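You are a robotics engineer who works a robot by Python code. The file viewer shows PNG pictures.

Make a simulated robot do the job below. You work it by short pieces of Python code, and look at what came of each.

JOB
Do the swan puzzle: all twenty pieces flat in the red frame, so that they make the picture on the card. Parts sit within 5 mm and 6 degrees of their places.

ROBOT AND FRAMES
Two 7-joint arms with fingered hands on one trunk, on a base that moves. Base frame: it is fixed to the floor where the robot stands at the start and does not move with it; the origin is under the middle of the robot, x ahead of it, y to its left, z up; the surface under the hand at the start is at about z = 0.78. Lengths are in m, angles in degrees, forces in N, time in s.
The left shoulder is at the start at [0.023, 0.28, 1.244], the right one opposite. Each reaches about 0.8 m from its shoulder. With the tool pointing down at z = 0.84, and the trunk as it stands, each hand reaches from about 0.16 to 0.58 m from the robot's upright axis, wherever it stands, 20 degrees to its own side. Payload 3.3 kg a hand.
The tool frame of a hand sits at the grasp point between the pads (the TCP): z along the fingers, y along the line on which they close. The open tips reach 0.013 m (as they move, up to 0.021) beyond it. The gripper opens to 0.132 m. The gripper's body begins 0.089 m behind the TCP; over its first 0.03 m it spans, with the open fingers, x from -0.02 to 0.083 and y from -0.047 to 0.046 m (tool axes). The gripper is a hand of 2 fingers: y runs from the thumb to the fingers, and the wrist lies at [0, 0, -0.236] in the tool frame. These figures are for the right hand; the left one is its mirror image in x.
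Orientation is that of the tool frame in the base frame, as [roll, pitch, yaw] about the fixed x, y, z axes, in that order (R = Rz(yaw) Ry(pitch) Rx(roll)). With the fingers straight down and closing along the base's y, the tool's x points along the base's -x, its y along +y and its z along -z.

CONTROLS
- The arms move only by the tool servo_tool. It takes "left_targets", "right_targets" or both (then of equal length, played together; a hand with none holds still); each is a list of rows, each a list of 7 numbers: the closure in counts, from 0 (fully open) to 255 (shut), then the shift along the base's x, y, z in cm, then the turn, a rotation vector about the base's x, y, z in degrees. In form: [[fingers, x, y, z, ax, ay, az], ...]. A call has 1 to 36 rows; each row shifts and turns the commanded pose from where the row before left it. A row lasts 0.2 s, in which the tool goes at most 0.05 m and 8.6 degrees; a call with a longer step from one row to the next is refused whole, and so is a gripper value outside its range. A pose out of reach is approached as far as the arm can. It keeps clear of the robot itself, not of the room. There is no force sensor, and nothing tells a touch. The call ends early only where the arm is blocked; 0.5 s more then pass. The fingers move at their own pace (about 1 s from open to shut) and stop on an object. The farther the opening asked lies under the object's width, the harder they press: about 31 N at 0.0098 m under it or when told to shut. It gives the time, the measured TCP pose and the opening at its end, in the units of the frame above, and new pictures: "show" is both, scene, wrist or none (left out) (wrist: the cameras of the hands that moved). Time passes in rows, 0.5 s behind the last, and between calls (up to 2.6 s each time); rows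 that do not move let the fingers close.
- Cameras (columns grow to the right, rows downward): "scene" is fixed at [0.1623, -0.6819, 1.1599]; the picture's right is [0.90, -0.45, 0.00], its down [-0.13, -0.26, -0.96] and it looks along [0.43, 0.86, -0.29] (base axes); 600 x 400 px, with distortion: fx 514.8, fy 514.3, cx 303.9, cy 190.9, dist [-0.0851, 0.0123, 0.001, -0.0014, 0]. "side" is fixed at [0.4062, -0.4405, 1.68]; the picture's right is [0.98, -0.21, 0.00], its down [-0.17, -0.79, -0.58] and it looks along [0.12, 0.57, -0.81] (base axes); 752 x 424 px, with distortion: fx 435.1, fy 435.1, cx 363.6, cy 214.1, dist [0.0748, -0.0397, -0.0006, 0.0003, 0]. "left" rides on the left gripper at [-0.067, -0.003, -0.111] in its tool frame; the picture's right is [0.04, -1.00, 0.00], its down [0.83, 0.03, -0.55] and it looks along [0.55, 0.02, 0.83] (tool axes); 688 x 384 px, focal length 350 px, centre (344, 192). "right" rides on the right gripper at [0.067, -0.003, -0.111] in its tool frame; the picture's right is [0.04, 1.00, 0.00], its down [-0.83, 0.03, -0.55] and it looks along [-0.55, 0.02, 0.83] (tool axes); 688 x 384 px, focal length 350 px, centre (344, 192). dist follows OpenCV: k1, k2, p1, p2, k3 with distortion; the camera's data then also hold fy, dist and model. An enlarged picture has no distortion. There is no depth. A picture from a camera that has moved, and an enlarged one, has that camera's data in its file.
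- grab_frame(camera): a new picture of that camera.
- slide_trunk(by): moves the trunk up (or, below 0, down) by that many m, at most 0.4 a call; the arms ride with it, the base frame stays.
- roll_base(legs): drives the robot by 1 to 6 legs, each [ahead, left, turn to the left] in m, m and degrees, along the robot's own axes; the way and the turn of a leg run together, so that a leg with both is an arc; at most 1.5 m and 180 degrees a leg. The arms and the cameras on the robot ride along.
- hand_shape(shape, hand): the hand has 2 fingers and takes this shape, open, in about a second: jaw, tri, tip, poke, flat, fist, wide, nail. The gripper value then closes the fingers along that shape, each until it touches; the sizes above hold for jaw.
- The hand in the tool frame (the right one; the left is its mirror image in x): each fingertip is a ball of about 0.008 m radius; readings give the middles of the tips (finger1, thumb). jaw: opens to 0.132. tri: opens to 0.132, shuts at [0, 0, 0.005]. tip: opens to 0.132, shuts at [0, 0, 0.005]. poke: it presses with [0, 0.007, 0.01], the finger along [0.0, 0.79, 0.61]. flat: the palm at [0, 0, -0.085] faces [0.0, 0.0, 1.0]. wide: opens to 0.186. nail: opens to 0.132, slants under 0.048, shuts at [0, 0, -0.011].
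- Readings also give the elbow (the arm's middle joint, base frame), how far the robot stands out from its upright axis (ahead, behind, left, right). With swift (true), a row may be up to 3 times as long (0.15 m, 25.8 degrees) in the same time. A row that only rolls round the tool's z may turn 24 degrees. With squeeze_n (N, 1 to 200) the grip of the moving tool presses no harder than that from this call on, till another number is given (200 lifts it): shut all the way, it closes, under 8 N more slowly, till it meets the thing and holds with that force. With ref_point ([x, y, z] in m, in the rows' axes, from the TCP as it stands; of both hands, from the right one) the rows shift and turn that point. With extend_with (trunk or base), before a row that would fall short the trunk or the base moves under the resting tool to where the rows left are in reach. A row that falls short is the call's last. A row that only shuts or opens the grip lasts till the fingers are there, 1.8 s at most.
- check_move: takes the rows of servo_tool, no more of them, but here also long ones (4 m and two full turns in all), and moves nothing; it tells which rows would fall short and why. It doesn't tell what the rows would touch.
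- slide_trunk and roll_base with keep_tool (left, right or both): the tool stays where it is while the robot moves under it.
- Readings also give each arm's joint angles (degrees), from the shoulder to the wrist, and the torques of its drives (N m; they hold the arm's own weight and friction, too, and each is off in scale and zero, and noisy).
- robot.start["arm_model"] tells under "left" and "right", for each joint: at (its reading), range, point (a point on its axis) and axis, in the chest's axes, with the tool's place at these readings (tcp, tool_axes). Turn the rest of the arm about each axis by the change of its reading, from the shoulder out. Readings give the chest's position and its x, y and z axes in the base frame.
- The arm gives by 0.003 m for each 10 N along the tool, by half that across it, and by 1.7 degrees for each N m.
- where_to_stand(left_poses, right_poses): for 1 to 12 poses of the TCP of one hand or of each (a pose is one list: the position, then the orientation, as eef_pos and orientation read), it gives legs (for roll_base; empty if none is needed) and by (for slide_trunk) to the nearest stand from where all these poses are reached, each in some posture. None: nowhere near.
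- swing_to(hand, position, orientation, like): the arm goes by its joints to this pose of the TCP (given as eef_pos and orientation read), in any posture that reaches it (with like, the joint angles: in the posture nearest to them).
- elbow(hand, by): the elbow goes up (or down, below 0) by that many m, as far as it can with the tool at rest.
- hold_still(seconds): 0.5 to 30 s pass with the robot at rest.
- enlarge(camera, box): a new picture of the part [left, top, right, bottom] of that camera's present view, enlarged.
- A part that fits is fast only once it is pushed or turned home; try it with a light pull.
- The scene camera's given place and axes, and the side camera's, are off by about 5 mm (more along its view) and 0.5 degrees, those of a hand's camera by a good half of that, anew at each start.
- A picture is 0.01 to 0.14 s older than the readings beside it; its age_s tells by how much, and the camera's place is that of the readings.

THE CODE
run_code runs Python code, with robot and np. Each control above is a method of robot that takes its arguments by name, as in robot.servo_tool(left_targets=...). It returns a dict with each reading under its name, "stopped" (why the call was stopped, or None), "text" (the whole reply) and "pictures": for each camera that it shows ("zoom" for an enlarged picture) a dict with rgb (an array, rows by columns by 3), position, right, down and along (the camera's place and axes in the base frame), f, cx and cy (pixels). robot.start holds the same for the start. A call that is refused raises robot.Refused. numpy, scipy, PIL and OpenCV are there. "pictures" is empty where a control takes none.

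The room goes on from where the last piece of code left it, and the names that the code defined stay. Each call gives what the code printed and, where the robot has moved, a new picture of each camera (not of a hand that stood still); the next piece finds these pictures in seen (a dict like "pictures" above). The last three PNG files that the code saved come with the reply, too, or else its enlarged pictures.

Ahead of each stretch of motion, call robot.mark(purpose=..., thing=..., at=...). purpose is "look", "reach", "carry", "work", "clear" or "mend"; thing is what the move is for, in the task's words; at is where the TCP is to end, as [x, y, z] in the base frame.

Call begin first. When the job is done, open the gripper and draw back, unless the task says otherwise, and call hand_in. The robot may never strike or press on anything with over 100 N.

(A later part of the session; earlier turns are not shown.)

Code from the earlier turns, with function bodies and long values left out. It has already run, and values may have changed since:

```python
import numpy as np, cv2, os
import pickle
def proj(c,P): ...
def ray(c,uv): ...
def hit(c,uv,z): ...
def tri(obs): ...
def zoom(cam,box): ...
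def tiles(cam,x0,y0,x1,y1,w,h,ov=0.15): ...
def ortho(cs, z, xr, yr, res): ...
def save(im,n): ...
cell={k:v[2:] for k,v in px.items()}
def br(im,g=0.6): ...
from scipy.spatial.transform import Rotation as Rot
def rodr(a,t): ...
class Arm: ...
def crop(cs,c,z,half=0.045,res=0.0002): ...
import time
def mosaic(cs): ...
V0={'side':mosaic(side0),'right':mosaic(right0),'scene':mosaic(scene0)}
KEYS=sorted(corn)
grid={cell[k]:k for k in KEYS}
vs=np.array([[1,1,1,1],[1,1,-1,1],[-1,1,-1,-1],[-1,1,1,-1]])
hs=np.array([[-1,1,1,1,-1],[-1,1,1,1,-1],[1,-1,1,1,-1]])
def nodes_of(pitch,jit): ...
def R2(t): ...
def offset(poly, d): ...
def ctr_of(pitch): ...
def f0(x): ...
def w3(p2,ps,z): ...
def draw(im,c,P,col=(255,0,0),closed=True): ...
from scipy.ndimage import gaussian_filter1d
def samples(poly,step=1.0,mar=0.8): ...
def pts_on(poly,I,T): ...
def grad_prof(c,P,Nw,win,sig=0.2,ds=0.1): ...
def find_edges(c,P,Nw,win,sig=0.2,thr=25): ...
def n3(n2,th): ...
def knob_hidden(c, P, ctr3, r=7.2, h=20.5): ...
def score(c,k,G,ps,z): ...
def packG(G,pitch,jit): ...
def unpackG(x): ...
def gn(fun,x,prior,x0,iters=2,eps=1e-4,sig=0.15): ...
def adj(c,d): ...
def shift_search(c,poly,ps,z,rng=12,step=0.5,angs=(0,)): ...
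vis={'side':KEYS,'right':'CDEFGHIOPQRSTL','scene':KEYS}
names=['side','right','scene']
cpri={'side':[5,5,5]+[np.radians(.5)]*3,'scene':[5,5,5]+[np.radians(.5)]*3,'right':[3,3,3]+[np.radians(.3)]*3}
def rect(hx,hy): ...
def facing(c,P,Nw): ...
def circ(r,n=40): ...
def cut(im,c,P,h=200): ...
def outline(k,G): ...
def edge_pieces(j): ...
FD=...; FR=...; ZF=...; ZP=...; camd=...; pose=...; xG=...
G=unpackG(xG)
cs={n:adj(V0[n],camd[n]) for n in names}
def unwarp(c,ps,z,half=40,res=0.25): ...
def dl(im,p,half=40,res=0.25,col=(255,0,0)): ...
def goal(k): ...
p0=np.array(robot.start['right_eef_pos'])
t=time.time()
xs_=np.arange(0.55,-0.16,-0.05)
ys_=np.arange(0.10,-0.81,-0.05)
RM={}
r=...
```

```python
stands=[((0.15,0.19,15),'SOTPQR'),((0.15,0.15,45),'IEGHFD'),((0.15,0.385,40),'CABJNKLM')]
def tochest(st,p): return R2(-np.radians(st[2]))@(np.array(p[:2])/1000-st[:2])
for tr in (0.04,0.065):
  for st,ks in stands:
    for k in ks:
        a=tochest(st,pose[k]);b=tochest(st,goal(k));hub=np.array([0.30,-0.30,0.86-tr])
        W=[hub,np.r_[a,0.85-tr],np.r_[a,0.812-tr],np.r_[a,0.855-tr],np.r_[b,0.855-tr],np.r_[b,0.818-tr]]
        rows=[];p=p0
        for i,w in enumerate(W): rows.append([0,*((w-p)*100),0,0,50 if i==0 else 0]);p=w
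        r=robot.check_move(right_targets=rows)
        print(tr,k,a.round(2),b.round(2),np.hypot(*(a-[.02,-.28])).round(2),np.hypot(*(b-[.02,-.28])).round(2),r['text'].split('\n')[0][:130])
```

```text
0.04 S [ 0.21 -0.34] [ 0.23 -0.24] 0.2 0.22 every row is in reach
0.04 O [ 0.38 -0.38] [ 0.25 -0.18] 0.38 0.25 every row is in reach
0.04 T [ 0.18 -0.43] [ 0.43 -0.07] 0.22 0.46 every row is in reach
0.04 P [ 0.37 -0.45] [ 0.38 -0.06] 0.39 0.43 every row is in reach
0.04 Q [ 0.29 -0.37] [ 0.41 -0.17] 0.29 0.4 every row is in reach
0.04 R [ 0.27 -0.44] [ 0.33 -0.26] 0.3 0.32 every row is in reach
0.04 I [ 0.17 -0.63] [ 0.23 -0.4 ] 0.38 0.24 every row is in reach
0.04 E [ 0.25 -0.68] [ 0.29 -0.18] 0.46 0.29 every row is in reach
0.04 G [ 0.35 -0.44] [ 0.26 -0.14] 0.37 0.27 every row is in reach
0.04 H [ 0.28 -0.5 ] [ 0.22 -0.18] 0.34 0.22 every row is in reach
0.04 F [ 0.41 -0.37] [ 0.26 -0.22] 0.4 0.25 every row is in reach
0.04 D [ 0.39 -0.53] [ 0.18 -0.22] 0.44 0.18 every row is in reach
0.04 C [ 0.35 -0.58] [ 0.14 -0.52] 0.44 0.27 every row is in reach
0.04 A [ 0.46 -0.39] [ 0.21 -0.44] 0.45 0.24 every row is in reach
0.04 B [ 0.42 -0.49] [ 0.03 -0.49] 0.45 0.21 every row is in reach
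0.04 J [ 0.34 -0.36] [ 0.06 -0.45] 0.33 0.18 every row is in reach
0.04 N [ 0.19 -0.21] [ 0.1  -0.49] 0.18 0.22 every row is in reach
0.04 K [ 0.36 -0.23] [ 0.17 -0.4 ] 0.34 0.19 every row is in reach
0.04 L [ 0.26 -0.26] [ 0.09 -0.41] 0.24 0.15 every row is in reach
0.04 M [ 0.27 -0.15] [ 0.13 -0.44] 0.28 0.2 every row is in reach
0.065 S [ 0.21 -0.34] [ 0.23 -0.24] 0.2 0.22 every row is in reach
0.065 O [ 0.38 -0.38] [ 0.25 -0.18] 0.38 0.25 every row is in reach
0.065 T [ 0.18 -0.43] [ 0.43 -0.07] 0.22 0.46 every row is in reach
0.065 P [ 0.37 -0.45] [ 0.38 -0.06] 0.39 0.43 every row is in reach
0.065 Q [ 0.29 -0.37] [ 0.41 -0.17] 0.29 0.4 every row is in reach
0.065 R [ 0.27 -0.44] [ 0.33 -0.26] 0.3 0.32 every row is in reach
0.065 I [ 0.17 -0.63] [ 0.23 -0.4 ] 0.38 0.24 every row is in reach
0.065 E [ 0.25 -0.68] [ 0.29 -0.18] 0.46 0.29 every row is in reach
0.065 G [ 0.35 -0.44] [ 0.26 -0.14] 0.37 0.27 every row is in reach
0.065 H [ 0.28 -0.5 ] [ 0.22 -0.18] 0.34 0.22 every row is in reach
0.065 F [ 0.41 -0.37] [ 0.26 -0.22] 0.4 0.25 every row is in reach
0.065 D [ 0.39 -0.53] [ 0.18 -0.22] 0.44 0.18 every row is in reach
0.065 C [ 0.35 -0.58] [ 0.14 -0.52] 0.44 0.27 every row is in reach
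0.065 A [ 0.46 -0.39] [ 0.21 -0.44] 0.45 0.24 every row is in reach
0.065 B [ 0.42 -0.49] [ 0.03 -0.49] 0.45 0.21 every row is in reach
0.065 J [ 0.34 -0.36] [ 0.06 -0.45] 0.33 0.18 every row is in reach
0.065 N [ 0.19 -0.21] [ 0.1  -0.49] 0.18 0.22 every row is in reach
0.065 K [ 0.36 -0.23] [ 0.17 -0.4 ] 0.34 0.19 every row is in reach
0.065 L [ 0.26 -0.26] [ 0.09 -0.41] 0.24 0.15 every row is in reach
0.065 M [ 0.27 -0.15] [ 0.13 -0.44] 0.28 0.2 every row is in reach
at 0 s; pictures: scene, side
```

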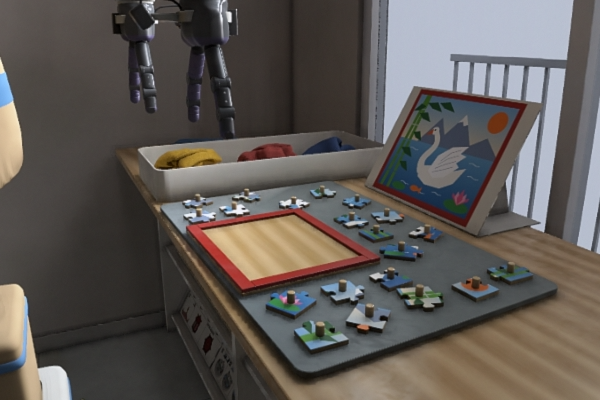

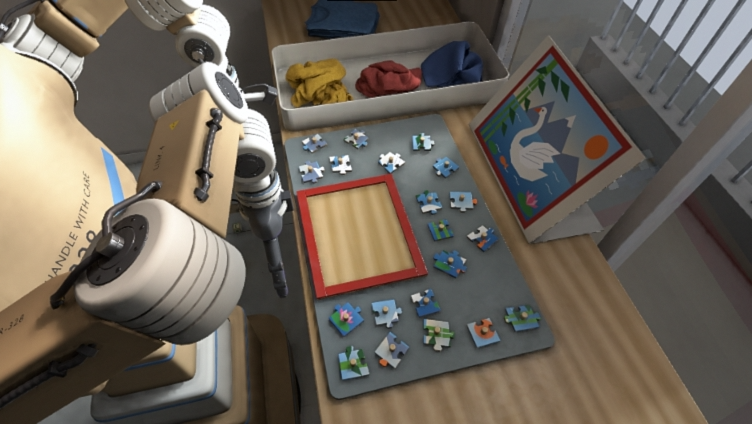

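```python
def leg_to(cur,tg):
    th=np.radians(tg[2]-cur[2]);d=R2(-np.radians(cur[2]))@(np.array(tg[:2])-cur[:2])
    V=np.eye(2) if abs(th)<1e-6 else np.array([[np.sin(th),-(1-np.cos(th))],[1-np.cos(th),np.sin(th)]])/th
    return [*map(float,np.linalg.solve(V,d)),float(np.degrees(th))]
lg=leg_to(np.array(robot.start['robot x, y, heading']),stands[0][0]);print(lg)
robot.mark(purpose='reach',thing='puzzle pieces right of the frame',at=[0.49,0.23,1.10])
r=robot.roll_base(legs=[lg]);print(r['stopped'],r['robot x, y, heading'])
r=robot.slide_trunk(by=0.04);print(r['text']);last=r
```

```text
[0.17345592585993747, 0.1696554290734012, 14.999999999999998]
None [0.1465, 0.1854, 15.2]
time_s: 3.5
left_eef_pos: [0.3925, 0.4371, 1.108]
left_orientation: [-179.9, -0.2, -164.8]
left_grip_width: 0.1319
left_shape: jaw
left_fingertips: [[-0.0001, 0.0747, 0.005], [-0.0005, -0.0754, 0.0046]]
left_joint angles: [119.7, 25.7, -92.0, 124.6, -83.4, 27.6, -80.0]
left_joint torques: [15.3, 0.27, 5.1, -2.51, 0.03, 0.08, 0.01]
left_elbow: [0.3023, 0.6212, 1.4182]
right_eef_pos: [0.4923, 0.2313, 1.1031]
right_orientation: [-179.9, -0.1, -164.8]
right_grip_width: 0.132
right_shape: jaw
right_fingertips: [[0.0001, 0.0736, 0.0054], [0.0001, -0.0739, 0.0052]]
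right_joint angles: [117.2, -0.6, -94.9, 92.1, -83.9, 26.5, 92.9]
right_joint torques: [11.31, 2.23, 4.93, -2.02, -0.11, 0.13, -0.04]
right_elbow: [0.4856, 0.0239, 1.411]
trunk travel left (down, up): [-0.565, 0.196]
robot x, y, heading: [0.1463, 0.1851, 15.2]
stands out: [0.391, 0.303, 0.437, 0.332]
chest position: [0.154, 0.1906, 1.2831]
chest axes: [[0.9651, 0.2615, -0.0124], [-0.2615, 0.9652, -0.0008], [0.0118, 0.004, 0.9999]]
at 3 s; pictures: scene, right, left, side
```

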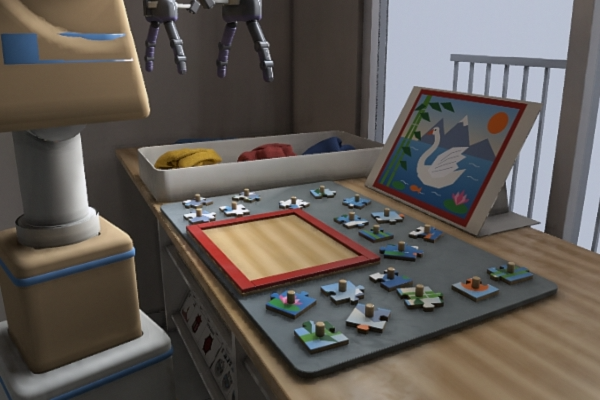

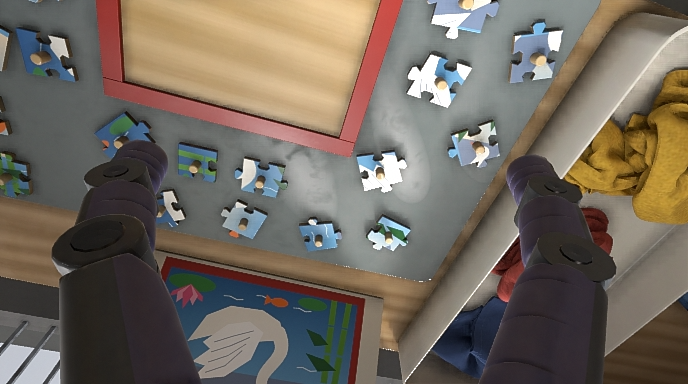

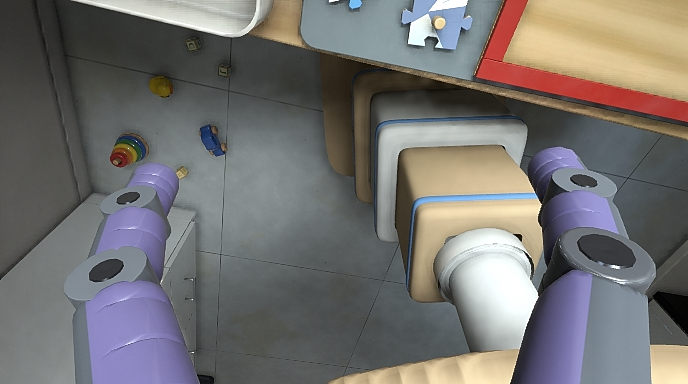

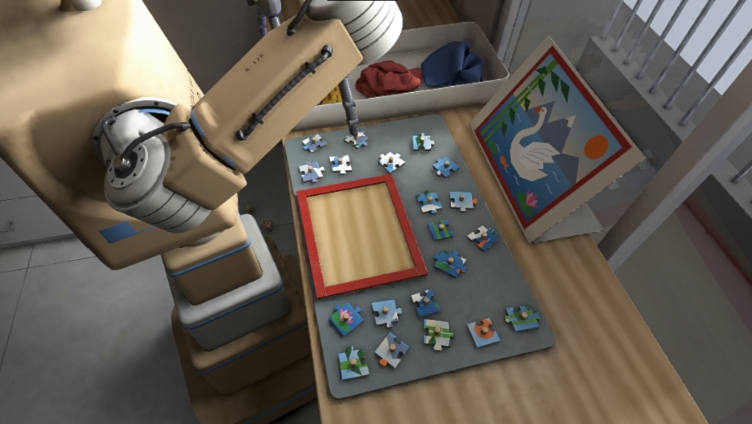

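```python
def look(cam='right',zf=4,box=None):
    W,H={'right':(688,384),'left':(688,384),'side':(752,424),'scene':(600,400)}[cam]
    box=box or (0,0,W,H);cs=tiles(cam,*box,W//zf,H//zf,ov=0.06)
    f=max(c['f'] for c in cs)
    x0=min((0-c['cx'])/c['f'] for c in cs);x1=max((c['rgb'].shape[1]-c['cx'])/c['f'] for c in cs)
    y0=min((0-c['cy'])/c['f'] for c in cs);y1=max((c['rgb'].shape[0]-c['cy'])/c['f'] for c in cs)
    Wd,Hd=int((x1-x0)*f)+2,int((y1-y0)*f)+2;cx,cy=-x0*f,-y0*f
    acc=np.zeros((Hd+8,Wd+8,3),np.float32);Wt=np.zeros((Hd+8,Wd+8),np.float32)
    for c in cs:
        h,w=c['rgb'].shape[:2];s=f/c['f'];ox,oy=cx-s*(c['cx']-0.5),cy-s*(c['cy']-0.5);ix,iy=max(int(ox),0),max(int(oy),0)
        M=np.array([[s,0,ox-ix],[0,s,oy-iy]]);sz=(min(int(w*s)+2,Wd+8-ix),min(int(h*s)+2,Hd+8-iy))
        wt=np.minimum(np.minimum(np.arange(w),w-1-np.arange(w))[None,:],np.minimum(np.arange(h),h-1-np.arange(h))[:,None]).astype(np.float32)
        wt=cv2.warpAffine(np.clip(wt-1,0,None)**2,M,sz)
        acc[iy:iy+sz[1],ix:ix+sz[0]]+=cv2.warpAffine(c['rgb'],M,sz,flags=cv2.INTER_CUBIC)*wt[...,None];Wt[iy:iy+sz[1],ix:ix+sz[0]]+=wt
    o={k:np.array(cs[0][k],float) for k in('position','right','down','along')}
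    U,_,Vt=np.linalg.svd(np.stack([o['right'],o['down'],o['along']],1));o['right'],o['down'],o['along']=(U@Vt).T
    o.update(f=f,cx=cx,cy=cy,rgb=np.clip(acc/np.maximum(Wt,1e-6)[...,None],0,255).astype(np.uint8)[:Hd,:Wd]);return o
def camT(c):
    T=np.eye(4);T[:3,:3]=np.stack([c['right'],c['down'],c['along']],1);T[:3,3]=c['position']*1000;return T
def withT(c,T):
    o=dict(c);o['right'],o['down'],o['along']=T[:3,:3].T;o['position']=T[:3,3]/1000;return o
def expT(d):
    T=np.eye(4);T[:3,:3]=Rot.from_rotvec(d[3:6]).as_matrix();T[:3,3]=d[:3];return T
def logT(T): return np.r_[T[:3,3],Rot.from_matrix(T[:3,:3]).as_rotvec()]
inv=np.linalg.inv
def Tof(x,y,z,th): return expT(np.array([x,y,z,0,0,th]))
def yaw(T): return np.arctan2(T[1,0],T[0,0])
def show(T): 
    return np.r_[T[:3,3].round(2),np.degrees([yaw(T),-T[1,2],T[0,2]]).round(2)]
def app(T,p,z=0): return (np.c_[p,np.full(len(p),z)]@T[:3,:3].T+T[:3,3])/1000
OL={k:outline(k,G) for k in KEYS};OL['fi']=rect(104.65,130.65)[::-1].copy();OL['fo']=rect(126.05,152.05)
TH=7.0;KH=16.0
WT={k:Tof(*pose[k][:2],ZP,pose[k][2]) for k in KEYS};WT['fi']=WT['fo']=Tof(*FR[:2],ZF,FR[2])
placed=[]
def occl(c,Ts,skip,P,held=None):
    hid=np.zeros(len(P),bool)
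    for k,T in Ts.items():
        if k in('fi','fo'):continue
        if np.min(np.linalg.norm(P[:,:2]*1000-T[:2,3],axis=1))<70:
            d=c['position']-P
            for z in np.linspace(0,KH,7):
                q0=T[:3,3]+T[:3,2]*z;q=P*1000+d*((q0[2]-P[:,2:3]*1000)/d[:,2:3]);hid|=(np.linalg.norm(q[:,:2]-q0[:2],axis=1)<7.3)&(q0[2]>=P[:,2]*1000-1)
    if held and held!=skip:
        m=np.zeros(c['rgb'].shape[:2],np.uint8)
        for z in np.linspace(-TH,0,6): 
            q=np.round(proj(c,app(Ts[held],OL[held],z))).astype(np.int32);cv2.fillPoly(m,[q],1);cv2.polylines(m,[q],True,1,int(c['f']/130*1.2))
        uv=np.round(proj(c,P)).astype(int);hid|=m[uv[:,1].clip(0,m.shape[0]-1),uv[:,0].clip(0,m.shape[1]-1)]>0
    return hid
def fmask(c,uv,polys):
    from matplotlib.path import Path
    q=np.c_[(uv[:,0]-c['cx'])/c['f']*350.4+344,(uv[:,1]-c['cy'])/c['f']*350.4+192];h=np.zeros(len(uv),bool)
    for p in polys: h|=Path(p).contains_points(q)
    return h
try: import matplotlib.path
except Exception as e:
    print('no mpl')
    def fmask(c,uv,polys):
        m=np.zeros((384,688),np.uint8)
        for p in polys: cv2.fillPoly(m,[np.int32(p)],1)
        q=np.c_[(uv[:,0]-c['cx'])/c['f']*350.4+344,(uv[:,1]-c['cy'])/c['f']*350.4+192].astype(int)
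        return m[q[:,1].clip(0,383),q[:,0].clip(0,687)]>0
OPEN=[[(50,384),(48,245),(85,165),(125,135),(172,145),(165,260),(205,384)],[(475,384),(515,240),(500,160),(545,148),(590,200),(622,265),(612,384)]]
def measure(c,Ts,k,win,polys,held=None,maxd=0.45,polar=None):
    T=Ts[k];poly=OL[k];I,Tt=samples(poly,*((1.0,0.8) if len(k)==1 else (1.5,2.5)));p,n=pts_on(poly,I,Tt)
    P=app(T,p);Nw=np.c_[n,np.zeros(len(n))]@T[:3,:3].T
    dz=(P-c['position'])@c['along'];uv0=proj(c,P);h,w=c['rgb'].shape[:2]
    ok=(dz>0.03)&(np.linalg.norm(P-c['position'],axis=1)<maxd)&(uv0[:,0]>12)&(uv0[:,0]<w-12)&(uv0[:,1]>12)&(uv0[:,1]<h-12)
    if ok.sum()<8: return None
    p,n,P,Nw,uv0=p[ok],n[ok],P[ok],Nw[ok],uv0[ok]
    ok=~fmask(c,uv0,polys)&~occl(c,Ts,k,P,held)
    if ok.sum()<8: return None
    p,n,P,Nw,uv0=p[ok],n[ok],P[ok],Nw[ok],uv0[ok]
    mmpx=np.median(np.linalg.norm(P-c['position'],axis=1))*1000/c['f'];sig=max(0.13,1.0*mmpx,win/8)
    s,g,v=grad_prof(c,P,Nw,win,sig)
    if polar is not None:
        pm=polar(k,P,Nw);m=5;sg=gaussian_filter1d(v.sum(-1),sig/0.1,axis=1,order=1)[:,m:-m];g=g*np.where(pm[:,None],sg<0,True)
    gw=g*np.exp(-0.5*(s/(win*0.9))**2);pk=np.zeros_like(g,bool);pk[:,1:-1]=(g[:,1:-1]>=g[:,:-2])&(g[:,1:-1]>g[:,2:])
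    j=np.argmax(gw*pk,1);i=np.arange(len(P));ok=pk[i,j]&(g[i,j]*sig>4);j=np.clip(j,1,len(s)-2)
    a,b,d=g[i,j-1],g[i,j],g[i,j+1];so=s[j]+0.5*(a-d)/np.minimum(a-2*b+d,-1e-6)*0.1*ok
    uv=proj(c,P+Nw*so[:,None]/1000);tg=proj(c,P+np.cross(T[:3,2],Nw)*1e-4)-uv0;tg/=np.linalg.norm(tg,axis=1)[:,None];npx=np.c_[-tg[:,1],tg[:,0]]
    sc=((proj(c,P+Nw*1e-4)-uv0)*npx).sum(1)/0.1;npx=npx/sc[:,None]
    return dict(p=p[ok],n=n[ok],uv=uv[ok],npx=npx[ok],w=min(1,0.14/mmpx)**0.7,tot=len(ok)) if ok.sum()>=6 else None
def fit(v,Tc,Ts,pri,cpr,polys,wins=(1.5,0.8,0.5,0.4),held=None,maxd=0.45,polar=None,bias=0.0):
    # pri: name -> six sigmas (mm, rad) in the thing's own frame, or None (fixed)
    Ts=dict(Ts);T0=dict(Ts);Tc0=Tc.copy();fr=[k for k in pri if pri[k] is not None];x=np.zeros(6+6*len(fr));sg=np.r_[cpr,*[pri[k] for k in fr]];sg=np.maximum(sg,1e-6)
    def Tk(k,x): 
        return T0[k]@expT(x[6+6*fr.index(k):12+6*fr.index(k)]) if k in fr else T0[k]
    for win in wins:
        c=withT(v,Tc0@expT(x[:6]));Ts.update({k:Tk(k,x) for k in pri})
        ms={k:measure(c,Ts,k,win,polys,held,maxd,polar) for k in pri};ms={k:m for k,m in ms.items() if m}
        def res(k,x):
            m=ms[k];return ((m['uv']-proj(withT(v,Tc0@expT(x[:6])),app(Tk(k,x),m['p']+bias*m['n'])))*m['npx']).sum(1)
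        rs=[];Js=[];ws=[]
        for k in ms:
            r=res(k,x);J=np.zeros((len(r),len(x)))
            for i in list(range(6))+(list(range(6+6*fr.index(k),12+6*fr.index(k))) if k in fr else []):
                e=np.zeros(len(x));e[i]=1e-5;J[:,i]=(res(k,x+e)-r)/1e-5
            rs.append(r);Js.append(J);ws.append(np.full(len(r),ms[k]['w']*(0.6 if len(k)>1 else 1)))
        r=np.concatenate(rs);J=np.vstack(Js);ws=np.concatenate(ws);dx=np.zeros(len(x))
        for it in range(8):
            w=ws**2/(1+((r+J@dx)/max(0.15,win/3/(1+it*0.3)))**2)/0.3**2
            Hs=(J*w[:,None]).T@J+np.diag(1/sg**2);dx=-np.linalg.solve(Hs,(J*w[:,None]).T@r+x/sg**2)
        x=x+dx
    Ts.update({k:Tk(k,x) for k in pri});sd=np.sqrt(np.diag(inv(Hs)))
    q={}
    for k in ms:
        r=res(k,x);q[k]=(int((np.abs(r)<0.25).sum()),ms[k]['tot'],round(float(np.median(np.abs(r))),2),round(float(np.median(r)),2))
    return dict(Tc=Tc0@expT(x[:6]),Ts=Ts,q=q,sd={**{k:sd[6+6*i:12+6*i] for i,k in enumerate(fr)},'cam':sd[:6]},ms=ms)
def overlay(v,F,name,box=None,scale=0.5,dots=False):
    c=withT(v,F['Tc']);im=v['rgb'].copy()
    for k in F['q']:
        P=app(F['Ts'][k],OL[k])
        if len(k)>1:
            P=app(F['Ts'][k],pts_on(OL[k],*samples(OL[k],5,0))[0]);P=P[(P-c['position'])@c['along']>0.03]
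            for u in proj(c,P): 
                if np.abs(u).max()<1e4: cv2.circle(im,tuple(np.int32(u*16)),40,(0,255,0),-1,cv2.LINE_AA,4)
        else: cv2.polylines(im,[np.round(proj(c,P)*16).astype(np.int32)],True,(255,0,255),1 if scale>0.7 else 2,cv2.LINE_AA,4)
    if box is not None: im=im[max(box[1],0):box[3],max(box[0],0):box[2]]
    save(cv2.resize(im,None,fx=scale,fy=scale,interpolation=cv2.INTER_AREA),name)
t=time.time();v=look();print(time.time()-t,v['rgb'].shape)
X0=inv(camT(V0['right']))@camT(cs['right']);print(logT(X0))
c=withT(v,camT(v)@X0)
for k in 'FJLG': sc,ps=shift_search(c,OL[k],pose[k],ZP,rng=8);print(k,round(sc),(ps-pose[k]).round(2))
v1=v
```

```text
no mpl
12.321682214736938 (1538, 2754, 3)
[ 1.16496476 -0.03506078 -0.54559457 -0.00180161  0.00177475  0.00129862]
F 80 [-1.5  0.   0. ]
J 89 [-1.5  0.   0. ]
L 89 [-1.  0.  0.]
G 62 [-1.5  0.   0. ]
at 3 s; pictures: 884_zoom.png, 885_zoom.png, 886_zoom.png
```

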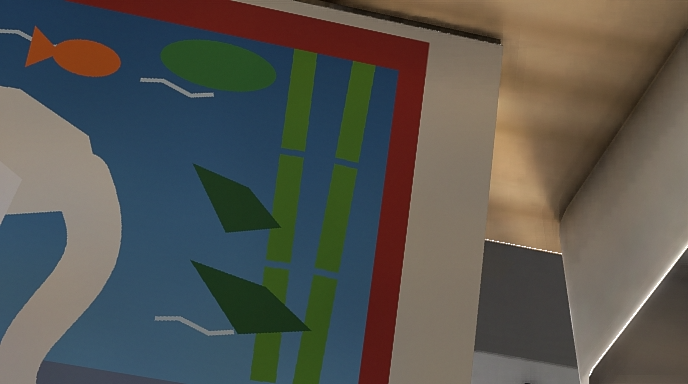

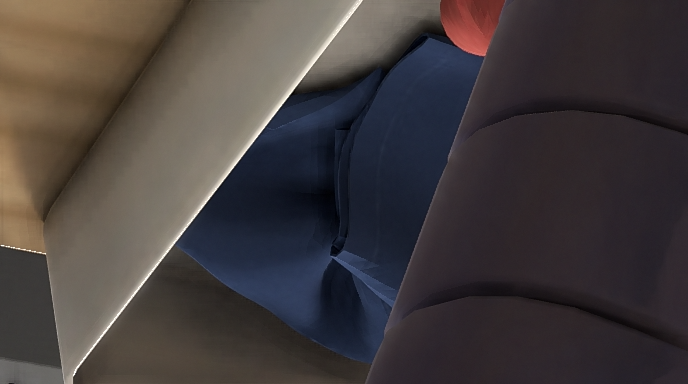

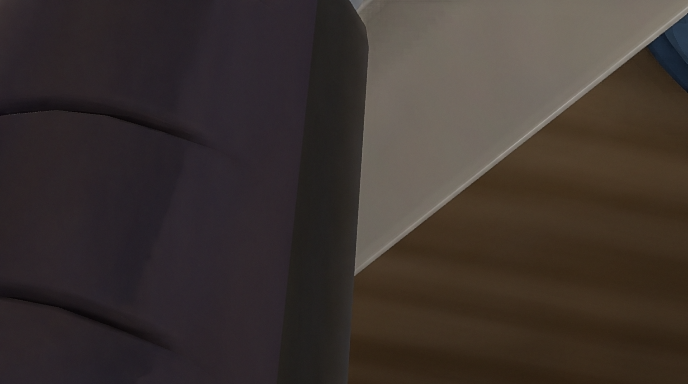

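```python
CPR=np.r_[2,2,2,.006,.006,.006]
F=fit(v1,camT(v1)@X0,WT,{k:None for k in ['fi','fo',*'ABCFGJKLMO']},CPR,OPEN,wins=(2.5,1.2,0.7,0.5),maxd=0.6)
print(F['q'],logT(inv(camT(v1))@F['Tc']).round(4))
LOG=[dict(rep=camT(V0['right']),Tc=camT(cs['right']),r=robot.start),dict(rep=camT(v1),Tc=F['Tc'],r=last)]
def toolT(r):
    T=np.eye(4);T[:3,:3]=Rot.from_euler('xyz',r['right_orientation'],degrees=True).as_matrix();T[:3,3]=np.array(r['right_eef_pos'])*1000;return T
for l in LOG: print(logT(inv(toolT(l['r']))@l['rep']).round(4))
def Rdown(psi): return Rot.from_euler('xyz',[180,0,psi],degrees=True).as_matrix()
def sm(t): t=np.clip(t,0,1);return t*t*(3-2*t)
def cnt(w): return float(np.clip(255*(1-w/132.),0,255))
grip=0.0
def rows_to(T,p,dpsi,Rend=None,zc=None,g=None,vmax=42.,g_at=(0.1,0.8),nmin=2):
    # smooth rows from tool pose T (mm) to place p, turning dpsi about the vertical; over height zc if given
    p=np.array(p,float);a=T[:3,3];g=grip if g is None else g
    Rr=np.zeros(3) if Rend is None else Rot.from_matrix(Rot.from_euler('z',-dpsi,degrees=True).as_matrix()@Rend@T[:3,:3].T).as_rotvec()
    nh=max(nmin,int(np.ceil(max(1.5*np.linalg.norm((p-a)[:2 if zc else 3])/vmax,abs(dpsi)/8.2+ (2 if abs(dpsi)>16 else 0.5)))))
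    if zc is None: up=dn=0;t0=0;n=nh
    else:
        up=max(zc-a[2],0);dn=max(zc,a[2])-p[2];nu=0 if up<1 else (3 if up>12 else 2);nd=0 if abs(dn)<1 else 3
        t0=max(nu-1,0);n=t0+nh+max(nd-1,0)
    tt=np.arange(n+1.);s=sm((tt-t0)/nh)
    # the turn runs on a flat-topped profile
    wv=np.minimum(np.minimum(np.arange(nh)+.5,nh-.5-np.arange(nh))/2,1);sr=np.interp(tt-t0,np.arange(nh+1),np.r_[0,np.cumsum(wv)]/wv.sum())
    P=a+np.outer(s,p-a)
    if zc is not None: P[:,2]=a[2]+(up*sm(tt/nu) if nu else up*s)-(dn*sm((tt-(n-nd))/nd) if nd else dn*s)
    Rs=[Rot.from_euler('z',dpsi*u,degrees=True)*Rot.from_rotvec(Rr*u) for u in sr]
    return [[float(round(grip+(g-grip)*sm(((i+1)/n-g_at[0])/(g_at[1]-g_at[0])))),*map(float,(P[i+1]-P[i])/10),*map(float,np.degrees((Rs[i+1]*Rs[i].inv()).as_rotvec()))] for i in range(n)]
def check(rows):
    r=robot.check_move(right_targets=rows);return 'every row is in reach' in r['text'],r['text']
def go(rows,chk=True,**kw):
    global last,grip
    if chk:
        ok,tx=check(rows)
        if not ok: raise RuntimeError(tx)
    last=robot.servo_tool(right_targets=rows,**kw);grip=rows[-1][0]
    print('  moved',len(rows),'rows; stopped',last['stopped'],'t',last['time_s'],last['right_eef_pos'],last['right_orientation'],'w',last['right_grip_width'],last['right_joint angles'])
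    return last
def wrap(a): return (a+180)%360-180
T=toolT(last);tp=np.r_[pose['S'][:2],845]
rows=rows_to(T,tp,wrap(250-np.degrees(yaw(T))),Rdown(250),g=cnt(30));print(np.round(rows,1));print(check(rows))
robot.mark(purpose='reach',thing='lotus corner piece',at=list(tp/1000))
go(rows);print(last['text'])
```

```text
{'fi': (50, 331, 0.3, -0.3), 'fo': (269, 388, 0.18, 0.16), 'A': (213, 251, 0.09, -0.06), 'B': (170, 253, 0.13, -0.08), 'C': (250, 256, 0.09, -0.03), 'F': (199, 266, 0.1, -0.08), 'G': (147, 212, 0.16, -0.13), 'J': (237, 277, 0.08, -0.03), 'K': (222, 271, 0.11, -0.09), 'L': (264, 274, 0.09, -0.0), 'M': (250, 268, 0.07, -0.06), 'O': (238, 246, 0.05, 0.01)} [-0.0157  0.9867 -0.3114 -0.0021  0.0032  0.0021]
[  65.4821   -4.9085 -111.6637   -0.4696   -0.4469    1.4804]
[  66.7154   -3.9855 -111.1769   -0.4643   -0.4467    1.4827]
[[ 0.00e+00 -1.00e-01 -4.00e-01 -3.00e-01  0.00e+00 -0.00e+00  1.10e+00]
 [ 1.00e+00 -2.00e-01 -1.10e+00 -9.00e-01  0.00e+00 -0.00e+00  3.20e+00]
 [ 1.10e+01 -3.00e-01 -1.70e+00 -1.40e+00  0.00e+00 -0.00e+00  4.20e+00]
 [ 2.80e+01 -4.00e-01 -2.30e+00 -1.80e+00  0.00e+00 -0.00e+00  4.20e+00]
 [ 5.10e+01 -4.00e-01 -2.60e+00 -2.20e+00  0.00e+00 -0.00e+00  4.20e+00]
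 [ 7.80e+01 -5.00e-01 -2.90e+00 -2.40e+00  0.00e+00 -0.00e+00  4.20e+00]
 [ 1.06e+02 -5.00e-01 -3.10e+00 -2.50e+00  0.00e+00 -0.00e+00  4.20e+00]
 [ 1.33e+02 -5.00e-01 -3.20e+00 -2.60e+00  0.00e+00 -0.00e+00  4.20e+00]
 [ 1.58e+02 -5.00e-01 -3.10e+00 -2.50e+00  0.00e+00  0.00e+00  4.20e+00]
 [ 1.78e+02 -5.00e-01 -2.90e+00 -2.40e+00  0.00e+00  0.00e+00  4.20e+00]
 [ 1.92e+02 -4.00e-01 -2.60e+00 -2.20e+00  0.00e+00  0.00e+00  4.20e+00]
 [ 1.97e+02 -4.00e-01 -2.30e+00 -1.80e+00  0.00e+00  0.00e+00  4.20e+00]
 [ 1.97e+02 -3.00e-01 -1.70e+00 -1.40e+00  0.00e+00  0.00e+00  4.20e+00]
 [ 1.97e+02 -2.00e-01 -1.10e+00 -9.00e-01  0.00e+00  0.00e+00  3.20e+00]
 [ 1.97e+02 -1.00e-01 -4.00e-01 -3.00e-01  0.00e+00  0.00e+00  1.10e+00]]
(True, 'every row is in reach\nright fingertips at the last pose, as now bent (base frame): [[0.372, -0.06, 0.842], [0.512, -0.111, 0.842]]')
  moved 15 rows; stopped None t 7.4 [0.4432, -0.0846, 0.8474] [179.9, -0.2, -110.0] w 0.0292 [85.9, 58.9, -125.9, 132.0, -59.7, -27.4, 11.6]
time_s: 7.4
left_eef_pos: [0.3924, 0.435, 1.1098]
left_orientation: [-180.0, -0.1, -164.8]
left_grip_width: 0.1319
left_shape: jaw
left_fingertips: [[-0.0001, 0.0747, 0.005], [-0.0005, -0.0754, 0.0046]]
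left_joint angles: [120.1, 25.7, -92.0, 124.2, -83.7, 28.1, -80.4]
left_joint torques: [14.82, 0.15, 4.85, -3.02, 0.1, 0.03, -0.07]
left_elbow: [0.2996, 0.6276, 1.4141]
right_eef_pos: [0.4432, -0.0846, 0.8474]
right_orientation: [179.9, -0.2, -110.0]
right_grip_width: 0.0292
right_shape: jaw
right_fingertips: [[-0.0002, 0.0223, 0.0043], [-0.0006, -0.0233, 0.0045]]
right_joint angles: [85.9, 58.9, -125.9, 132.0, -59.7, -27.4, 11.6]
right_joint torques: [7.05, -0.43, 4.1, 1.91, -0.07, 0.15, -0.05]
right_elbow: [0.4683, -0.2617, 1.2507]
right joints allow a turn about the tool's z of: [160.0, -180.0]
trunk travel left (down, up): [-0.565, 0.196]
robot x, y, heading: [0.1463, 0.1851, 15.2]
stands out: [0.391, 0.303, 0.435, 0.588]
chest position: [0.1537, 0.1897, 1.2809]
chest axes: [[0.9651, 0.2615, -0.0119], [-0.2615, 0.9652, 0.0009], [0.0117, 0.0023, 0.9999]]
at 7 s; pictures: scene, right, side
```

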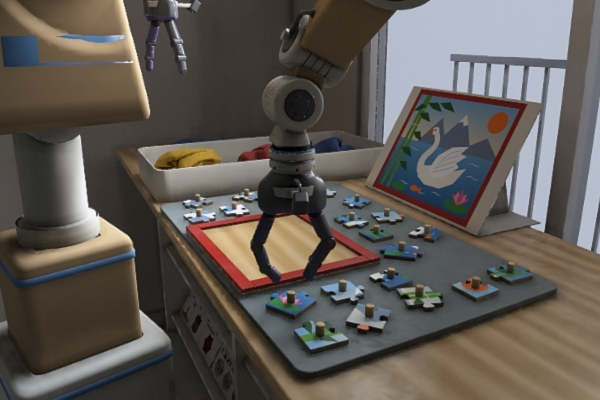

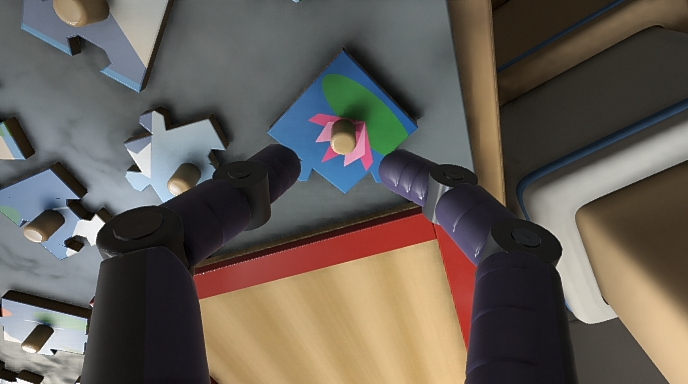

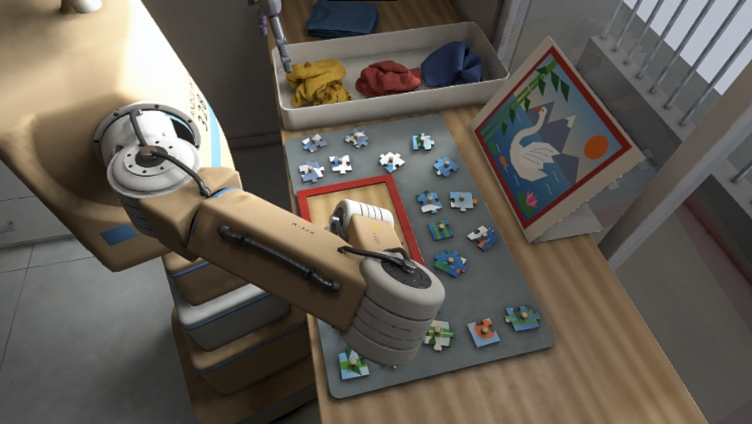

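```python
v=look();v2=v
HALF=[[(85,384),(92,225),(150,195),(205,178),(215,158),(275,138),(305,152),(300,190),(270,225),(205,268),(215,384)],[(465,384),(470,262),(420,215),(378,185),(376,152),(400,143),(478,165),(505,205),(560,230),(582,384)]]
c=withT(v,camT(v)@X0)
for k in 'SQ': sc,ps=shift_search(c,OL[k],pose[k],ZP,rng=6);print(k,round(sc),(ps-pose[k]).round(2))
F=fit(v,camT(v)@X0,WT,{k:None for k in ['fi','fo',*'SQROG']},CPR,HALF,wins=(2.5,1.2,0.7,0.5,0.4),maxd=0.35)
print(F['q'],logT(inv(camT(v))@F['Tc']).round(4),F['sd']['cam'].round(4));F2=F
print('cam in tool',logT(inv(toolT(last))@F['Tc']).round(4))
overlay(v,F,'a.png',scale=0.55)
zs=zoom('scene',[240,250,340,316]);save(cv2.resize(br(zs['rgb']),None,fx=2,fy=2,interpolation=cv2.INTER_CUBIC),'b.png')
save(br(v['rgb'][400:900,900:1900]),'c.png')
```

```text
S 65 [-1.   0.5  0. ]
Q 49 [-1.5  0.5  0. ]
{'fi': (171, 175, 0.04, 0.02), 'fo': (89, 89, 0.03, -0.01), 'S': (173, 177, 0.07, 0.01), 'Q': (140, 144, 0.03, 0.01), 'R': (117, 118, 0.02, -0.01), 'O': (143, 161, 0.06, 0.02)} [-0.2851 -0.1202 -1.5694 -0.0032  0.0034  0.0021] [0.094  0.1284 0.0627 0.0006 0.0004 0.0002]
cam in tool [  69.5051   -2.9108 -112.2057   -0.4729   -0.4471    1.4836]
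at 7 s; pictures: a.png, b.png, c.png
```

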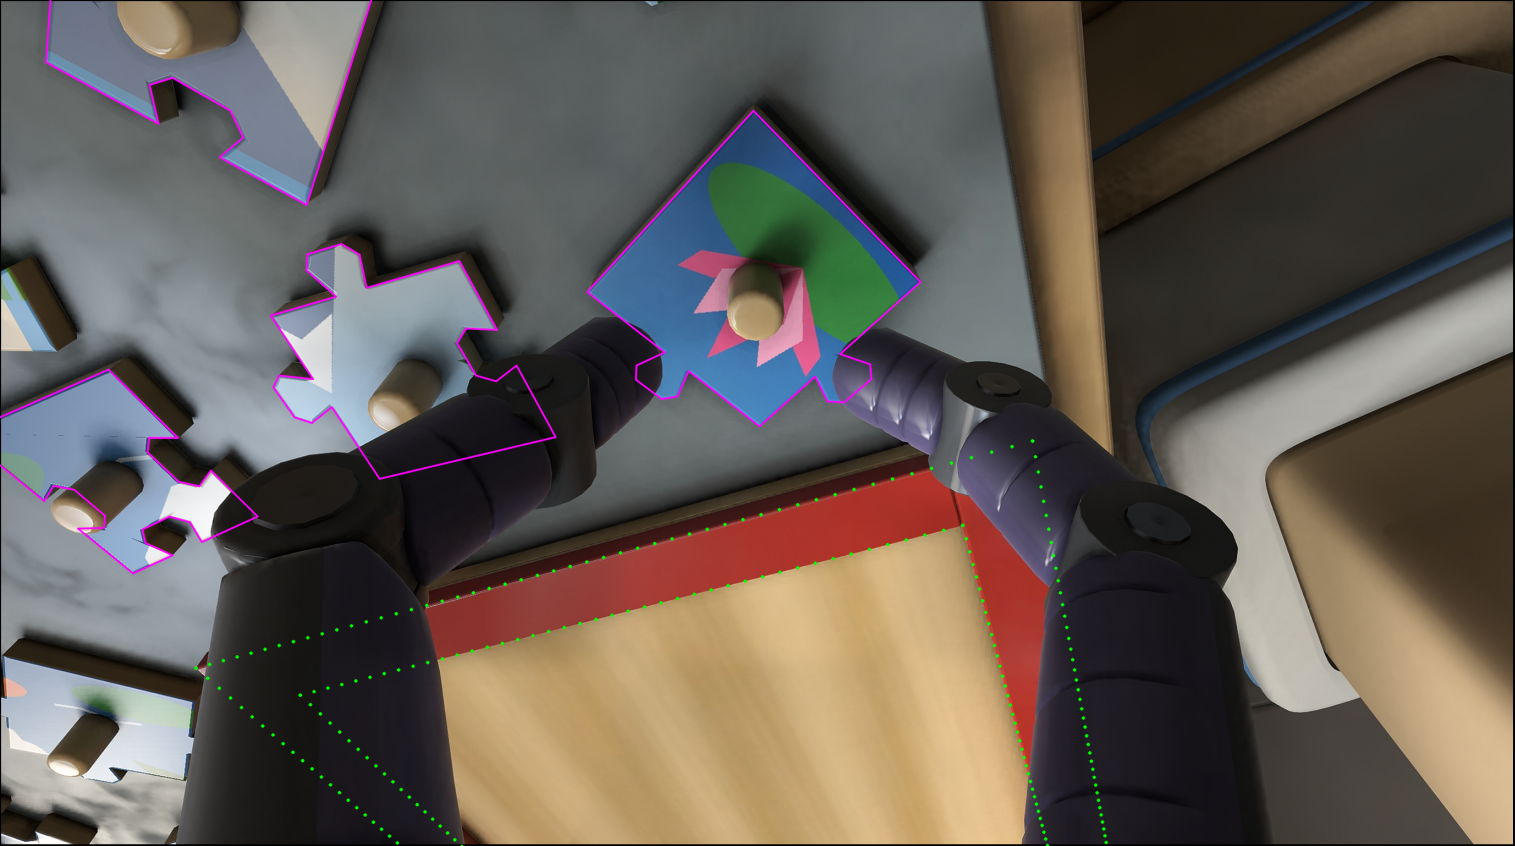

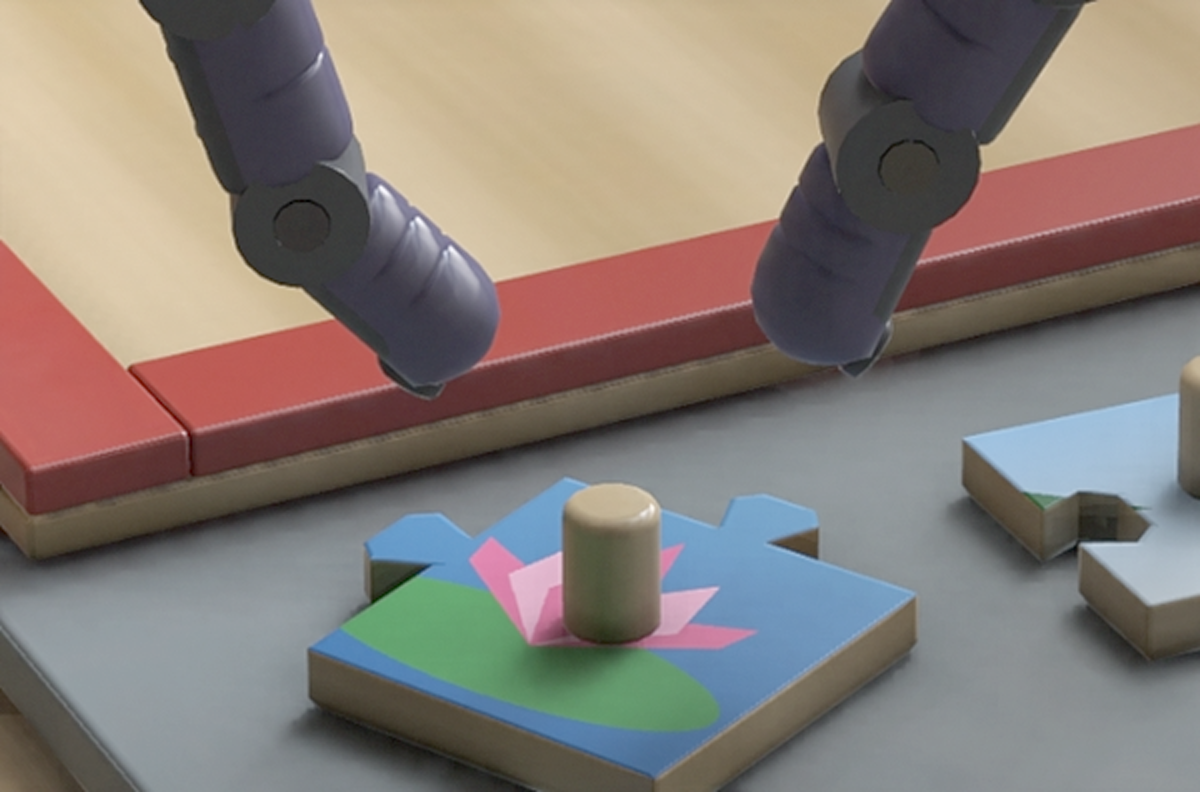

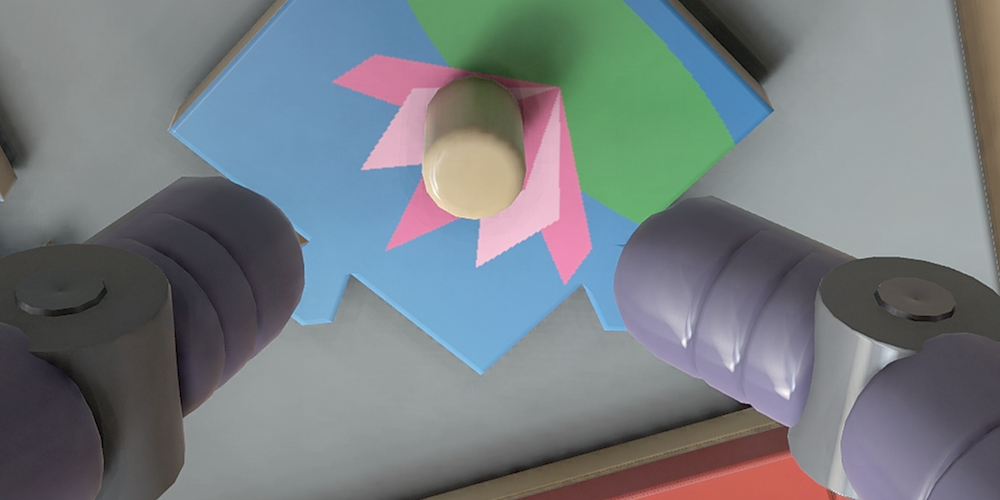

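```python
c=withT(v2,F2['Tc']);zc=adj({**zs,'cx':zs['cx']-0.5,'cy':zs['cy']-0.5},camd['scene'])
tips=[]
for a,b in [((220,262),(820,297)),((699,283),(431,314))]:
    P,e=tri([(c,np.array(a)+[900,400]),(zc,np.array(b)/2-0.25)]);tips.append(P*1000);print(P*1000,e)
T=toolT(last)
for f in last['right_fingertips']: print('reading',(T@np.r_[np.array(f)*1000,1])[:3].round(1))
mid=np.mean(tips,0);print(mid,np.linalg.norm(tips[0]-tips[1]),pose['S'])
for i,nm in enumerate(['rep']): print('tips in cam',[(inv(F2['Tc'])@np.r_[t_,1])[:3].round(2) for t_ in tips])
# knob height from both views
print(tri([(c,np.array([474,173])+[900,400]),(zc,np.array([611,503])/2-.25)]))
print('nail tips',hit(zc,np.array([433,398])/2,0.83), [ (zc['position']+ray(zc,np.array(u)/2)*np.linalg.norm(t_/1000-zc['position']))*1000-t_ for u,t_ in [((856,376),tips[0]),((433,398),tips[1])]])
LOG.append(dict(rep=camT(v2),Tc=F2['Tc'],r=last))
for l in LOG: print(logT(inv(toolT(l['r']))@l['Tc']).round(4),logT(inv(l['rep'])@l['Tc']).round(4))
```

```text
[465.03795746 -95.14996067 842.51745903] [array([0.01, 0.  ]), array([-0.12,  0.12])]
[421.92054032 -78.69859782 842.40860878] [array([0.05, 0.02]), array([-0.13,  0.13])]
reading [422.3 -76.8 843.1]
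reading [465.3 -92.  842.9]
[443.47924889 -86.92427924 842.46303391] 46.14944039040882 [442.69387715 -84.45721794   0.48986581]
tips in cam [array([-24.47, -10.13, 133.98]), array([ 21.6 ,  -8.23, 135.75])]
(array([ 0.44282361, -0.08406542,  0.81540175]), [array([0.92, 0.18]), array([0.3 , 0.16])])
nail tips [ 0.42318539 -0.07612429  0.83      ] [array([ 2.02330279, -5.62704   , -8.3126122 ]), array([-1.57325171, -4.04150235, -8.80442326])]
[  65.8637   -3.7598 -112.1004   -0.4727   -0.4466    1.4809] [ 1.165  -0.0351 -0.5456 -0.0018  0.0018  0.0013]
[  66.0645   -3.9744 -111.9812   -0.4689   -0.4454    1.4834] [-0.0157  0.9867 -0.3114 -0.0021  0.0032  0.0021]
[  69.5051   -2.9108 -112.2057   -0.4729   -0.4471    1.4836] [-0.2851 -0.1202 -1.5694 -0.0032  0.0034  0.0021]
at 7 s; pictures: none, as the robot has not moved
```

```python
RE=Rot.from_matrix([(inv(toolT(l['r']))@l['Tc'])[:3,:3] for l in LOG]).mean().as_matrix()
midc=np.mean([(inv(F2['Tc'])@np.r_[t_,1])[:3] for t_ in tips],0);MID=np.array([-0.2,-0.4,4.5])
E=np.eye(4);E[:3,:3]=RE;E[:3,3]=MID-RE@midc;print(E[:3,3])
def visT(Tc): return Tc@inv(E)
def showtool(T): return np.r_[T[:3,3].round(2),np.degrees([yaw(T),T[0,2],T[1,2]]).round(2)]
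Tv=visT(F2['Tc']);print(showtool(Tv),showtool(toolT(last)))
GH=11.7
def grasp_target(Tv,Tp):
    R=Rdown(np.degrees(yaw(Tv)));return Tp[:3,3]+Tp[:3,2]*GH-R@MID,R
def down_rows(Tv,tp,R,g=None,n=4,lat=0.6):
    d=tp-Tv[:3,3];rv=np.degrees(Rot.from_matrix(R@Tv[:3,:3].T).as_rotvec());tt=np.arange(n+1)/n;sl=np.diff(sm(tt/lat));sz=np.diff(sm(tt))
    return [[grip if g is None else g,float(d[0]*a/10),float(d[1]*a/10),float(d[2]*b/10),*map(float,rv*a)] for a,b in zip(sl,sz)]
tp,R=grasp_target(Tv,WT['S']);rows=down_rows(Tv,tp,R);print(tp,np.round(rows,2))
robot.mark(purpose='reach',thing='lotus corner piece',at=list(tp/1000))
go(rows)
v=look(box=(0,0,688,300));F=fit(v,Tof(*(tp-Tv[:3,3]),0)@F2['Tc'],WT,{k:None for k in ['fi','fo',*'SQRO']},CPR,HALF,wins=(3,1.5,0.7,0.5,0.4),maxd=0.3)
print(F['q']);Tv=visT(F['Tc']);print(showtool(Tv),tp);LOG.append(dict(rep=camT(v),Tc=F['Tc'],r=last))
overlay(v,F,'a.png',scale=0.55)
zs=zoom('scene',[240,250,340,316]);save(cv2.resize(br(zs['rgb']),None,fx=2,fy=2,interpolation=cv2.INTER_CUBIC),'b.png')
```

```text
[  67.08484753   -2.21943299 -112.73399896]
[ 4.4305e+02 -8.6970e+01  8.4696e+02 -1.1006e+02 -1.8000e-01 -7.0000e-02] [ 4.432e+02 -8.460e+01  8.474e+02 -1.100e+02 -1.600e-01 -1.500e-01]
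[442.24954495 -84.50790215 815.63192057] [[ 1.97e+02 -3.00e-02  9.00e-02 -4.90e-01  3.00e-02 -7.00e-02  0.00e+00]
 [ 1.97e+02 -4.00e-02  1.40e-01 -1.08e+00  4.00e-02 -1.00e-01  0.00e+00]
 [ 1.97e+02 -1.00e-02  2.00e-02 -1.08e+00  1.00e-02 -1.00e-02  0.00e+00]
 [ 1.97e+02 -0.00e+00  0.00e+00 -4.90e-01  0.00e+00 -0.00e+00  0.00e+00]]
  moved 4 rows; stopped None t 8.7 [0.4416, -0.0813, 0.8174] [-179.8, 0.1, -110.1] w 0.0292 [76.6, 57.6, -122.9, 126.0, -55.0, -31.3, 5.9]
{'fi': (40, 41, 0.03, 0.03), 'fo': (73, 76, 0.03, 0.03), 'S': (163, 164, 0.09, 0.06), 'Q': (123, 126, 0.05, -0.01), 'R': (90, 91, 0.01, 0.0), 'O': (123, 136, 0.05, 0.01)}
[ 4.4241e+02 -8.4180e+01  8.1539e+02 -1.1015e+02  2.7000e-01  1.0000e-01] [442.24954495 -84.50790215 815.63192057]
at 9 s; pictures: scene, right, side, a.png, b.png
```

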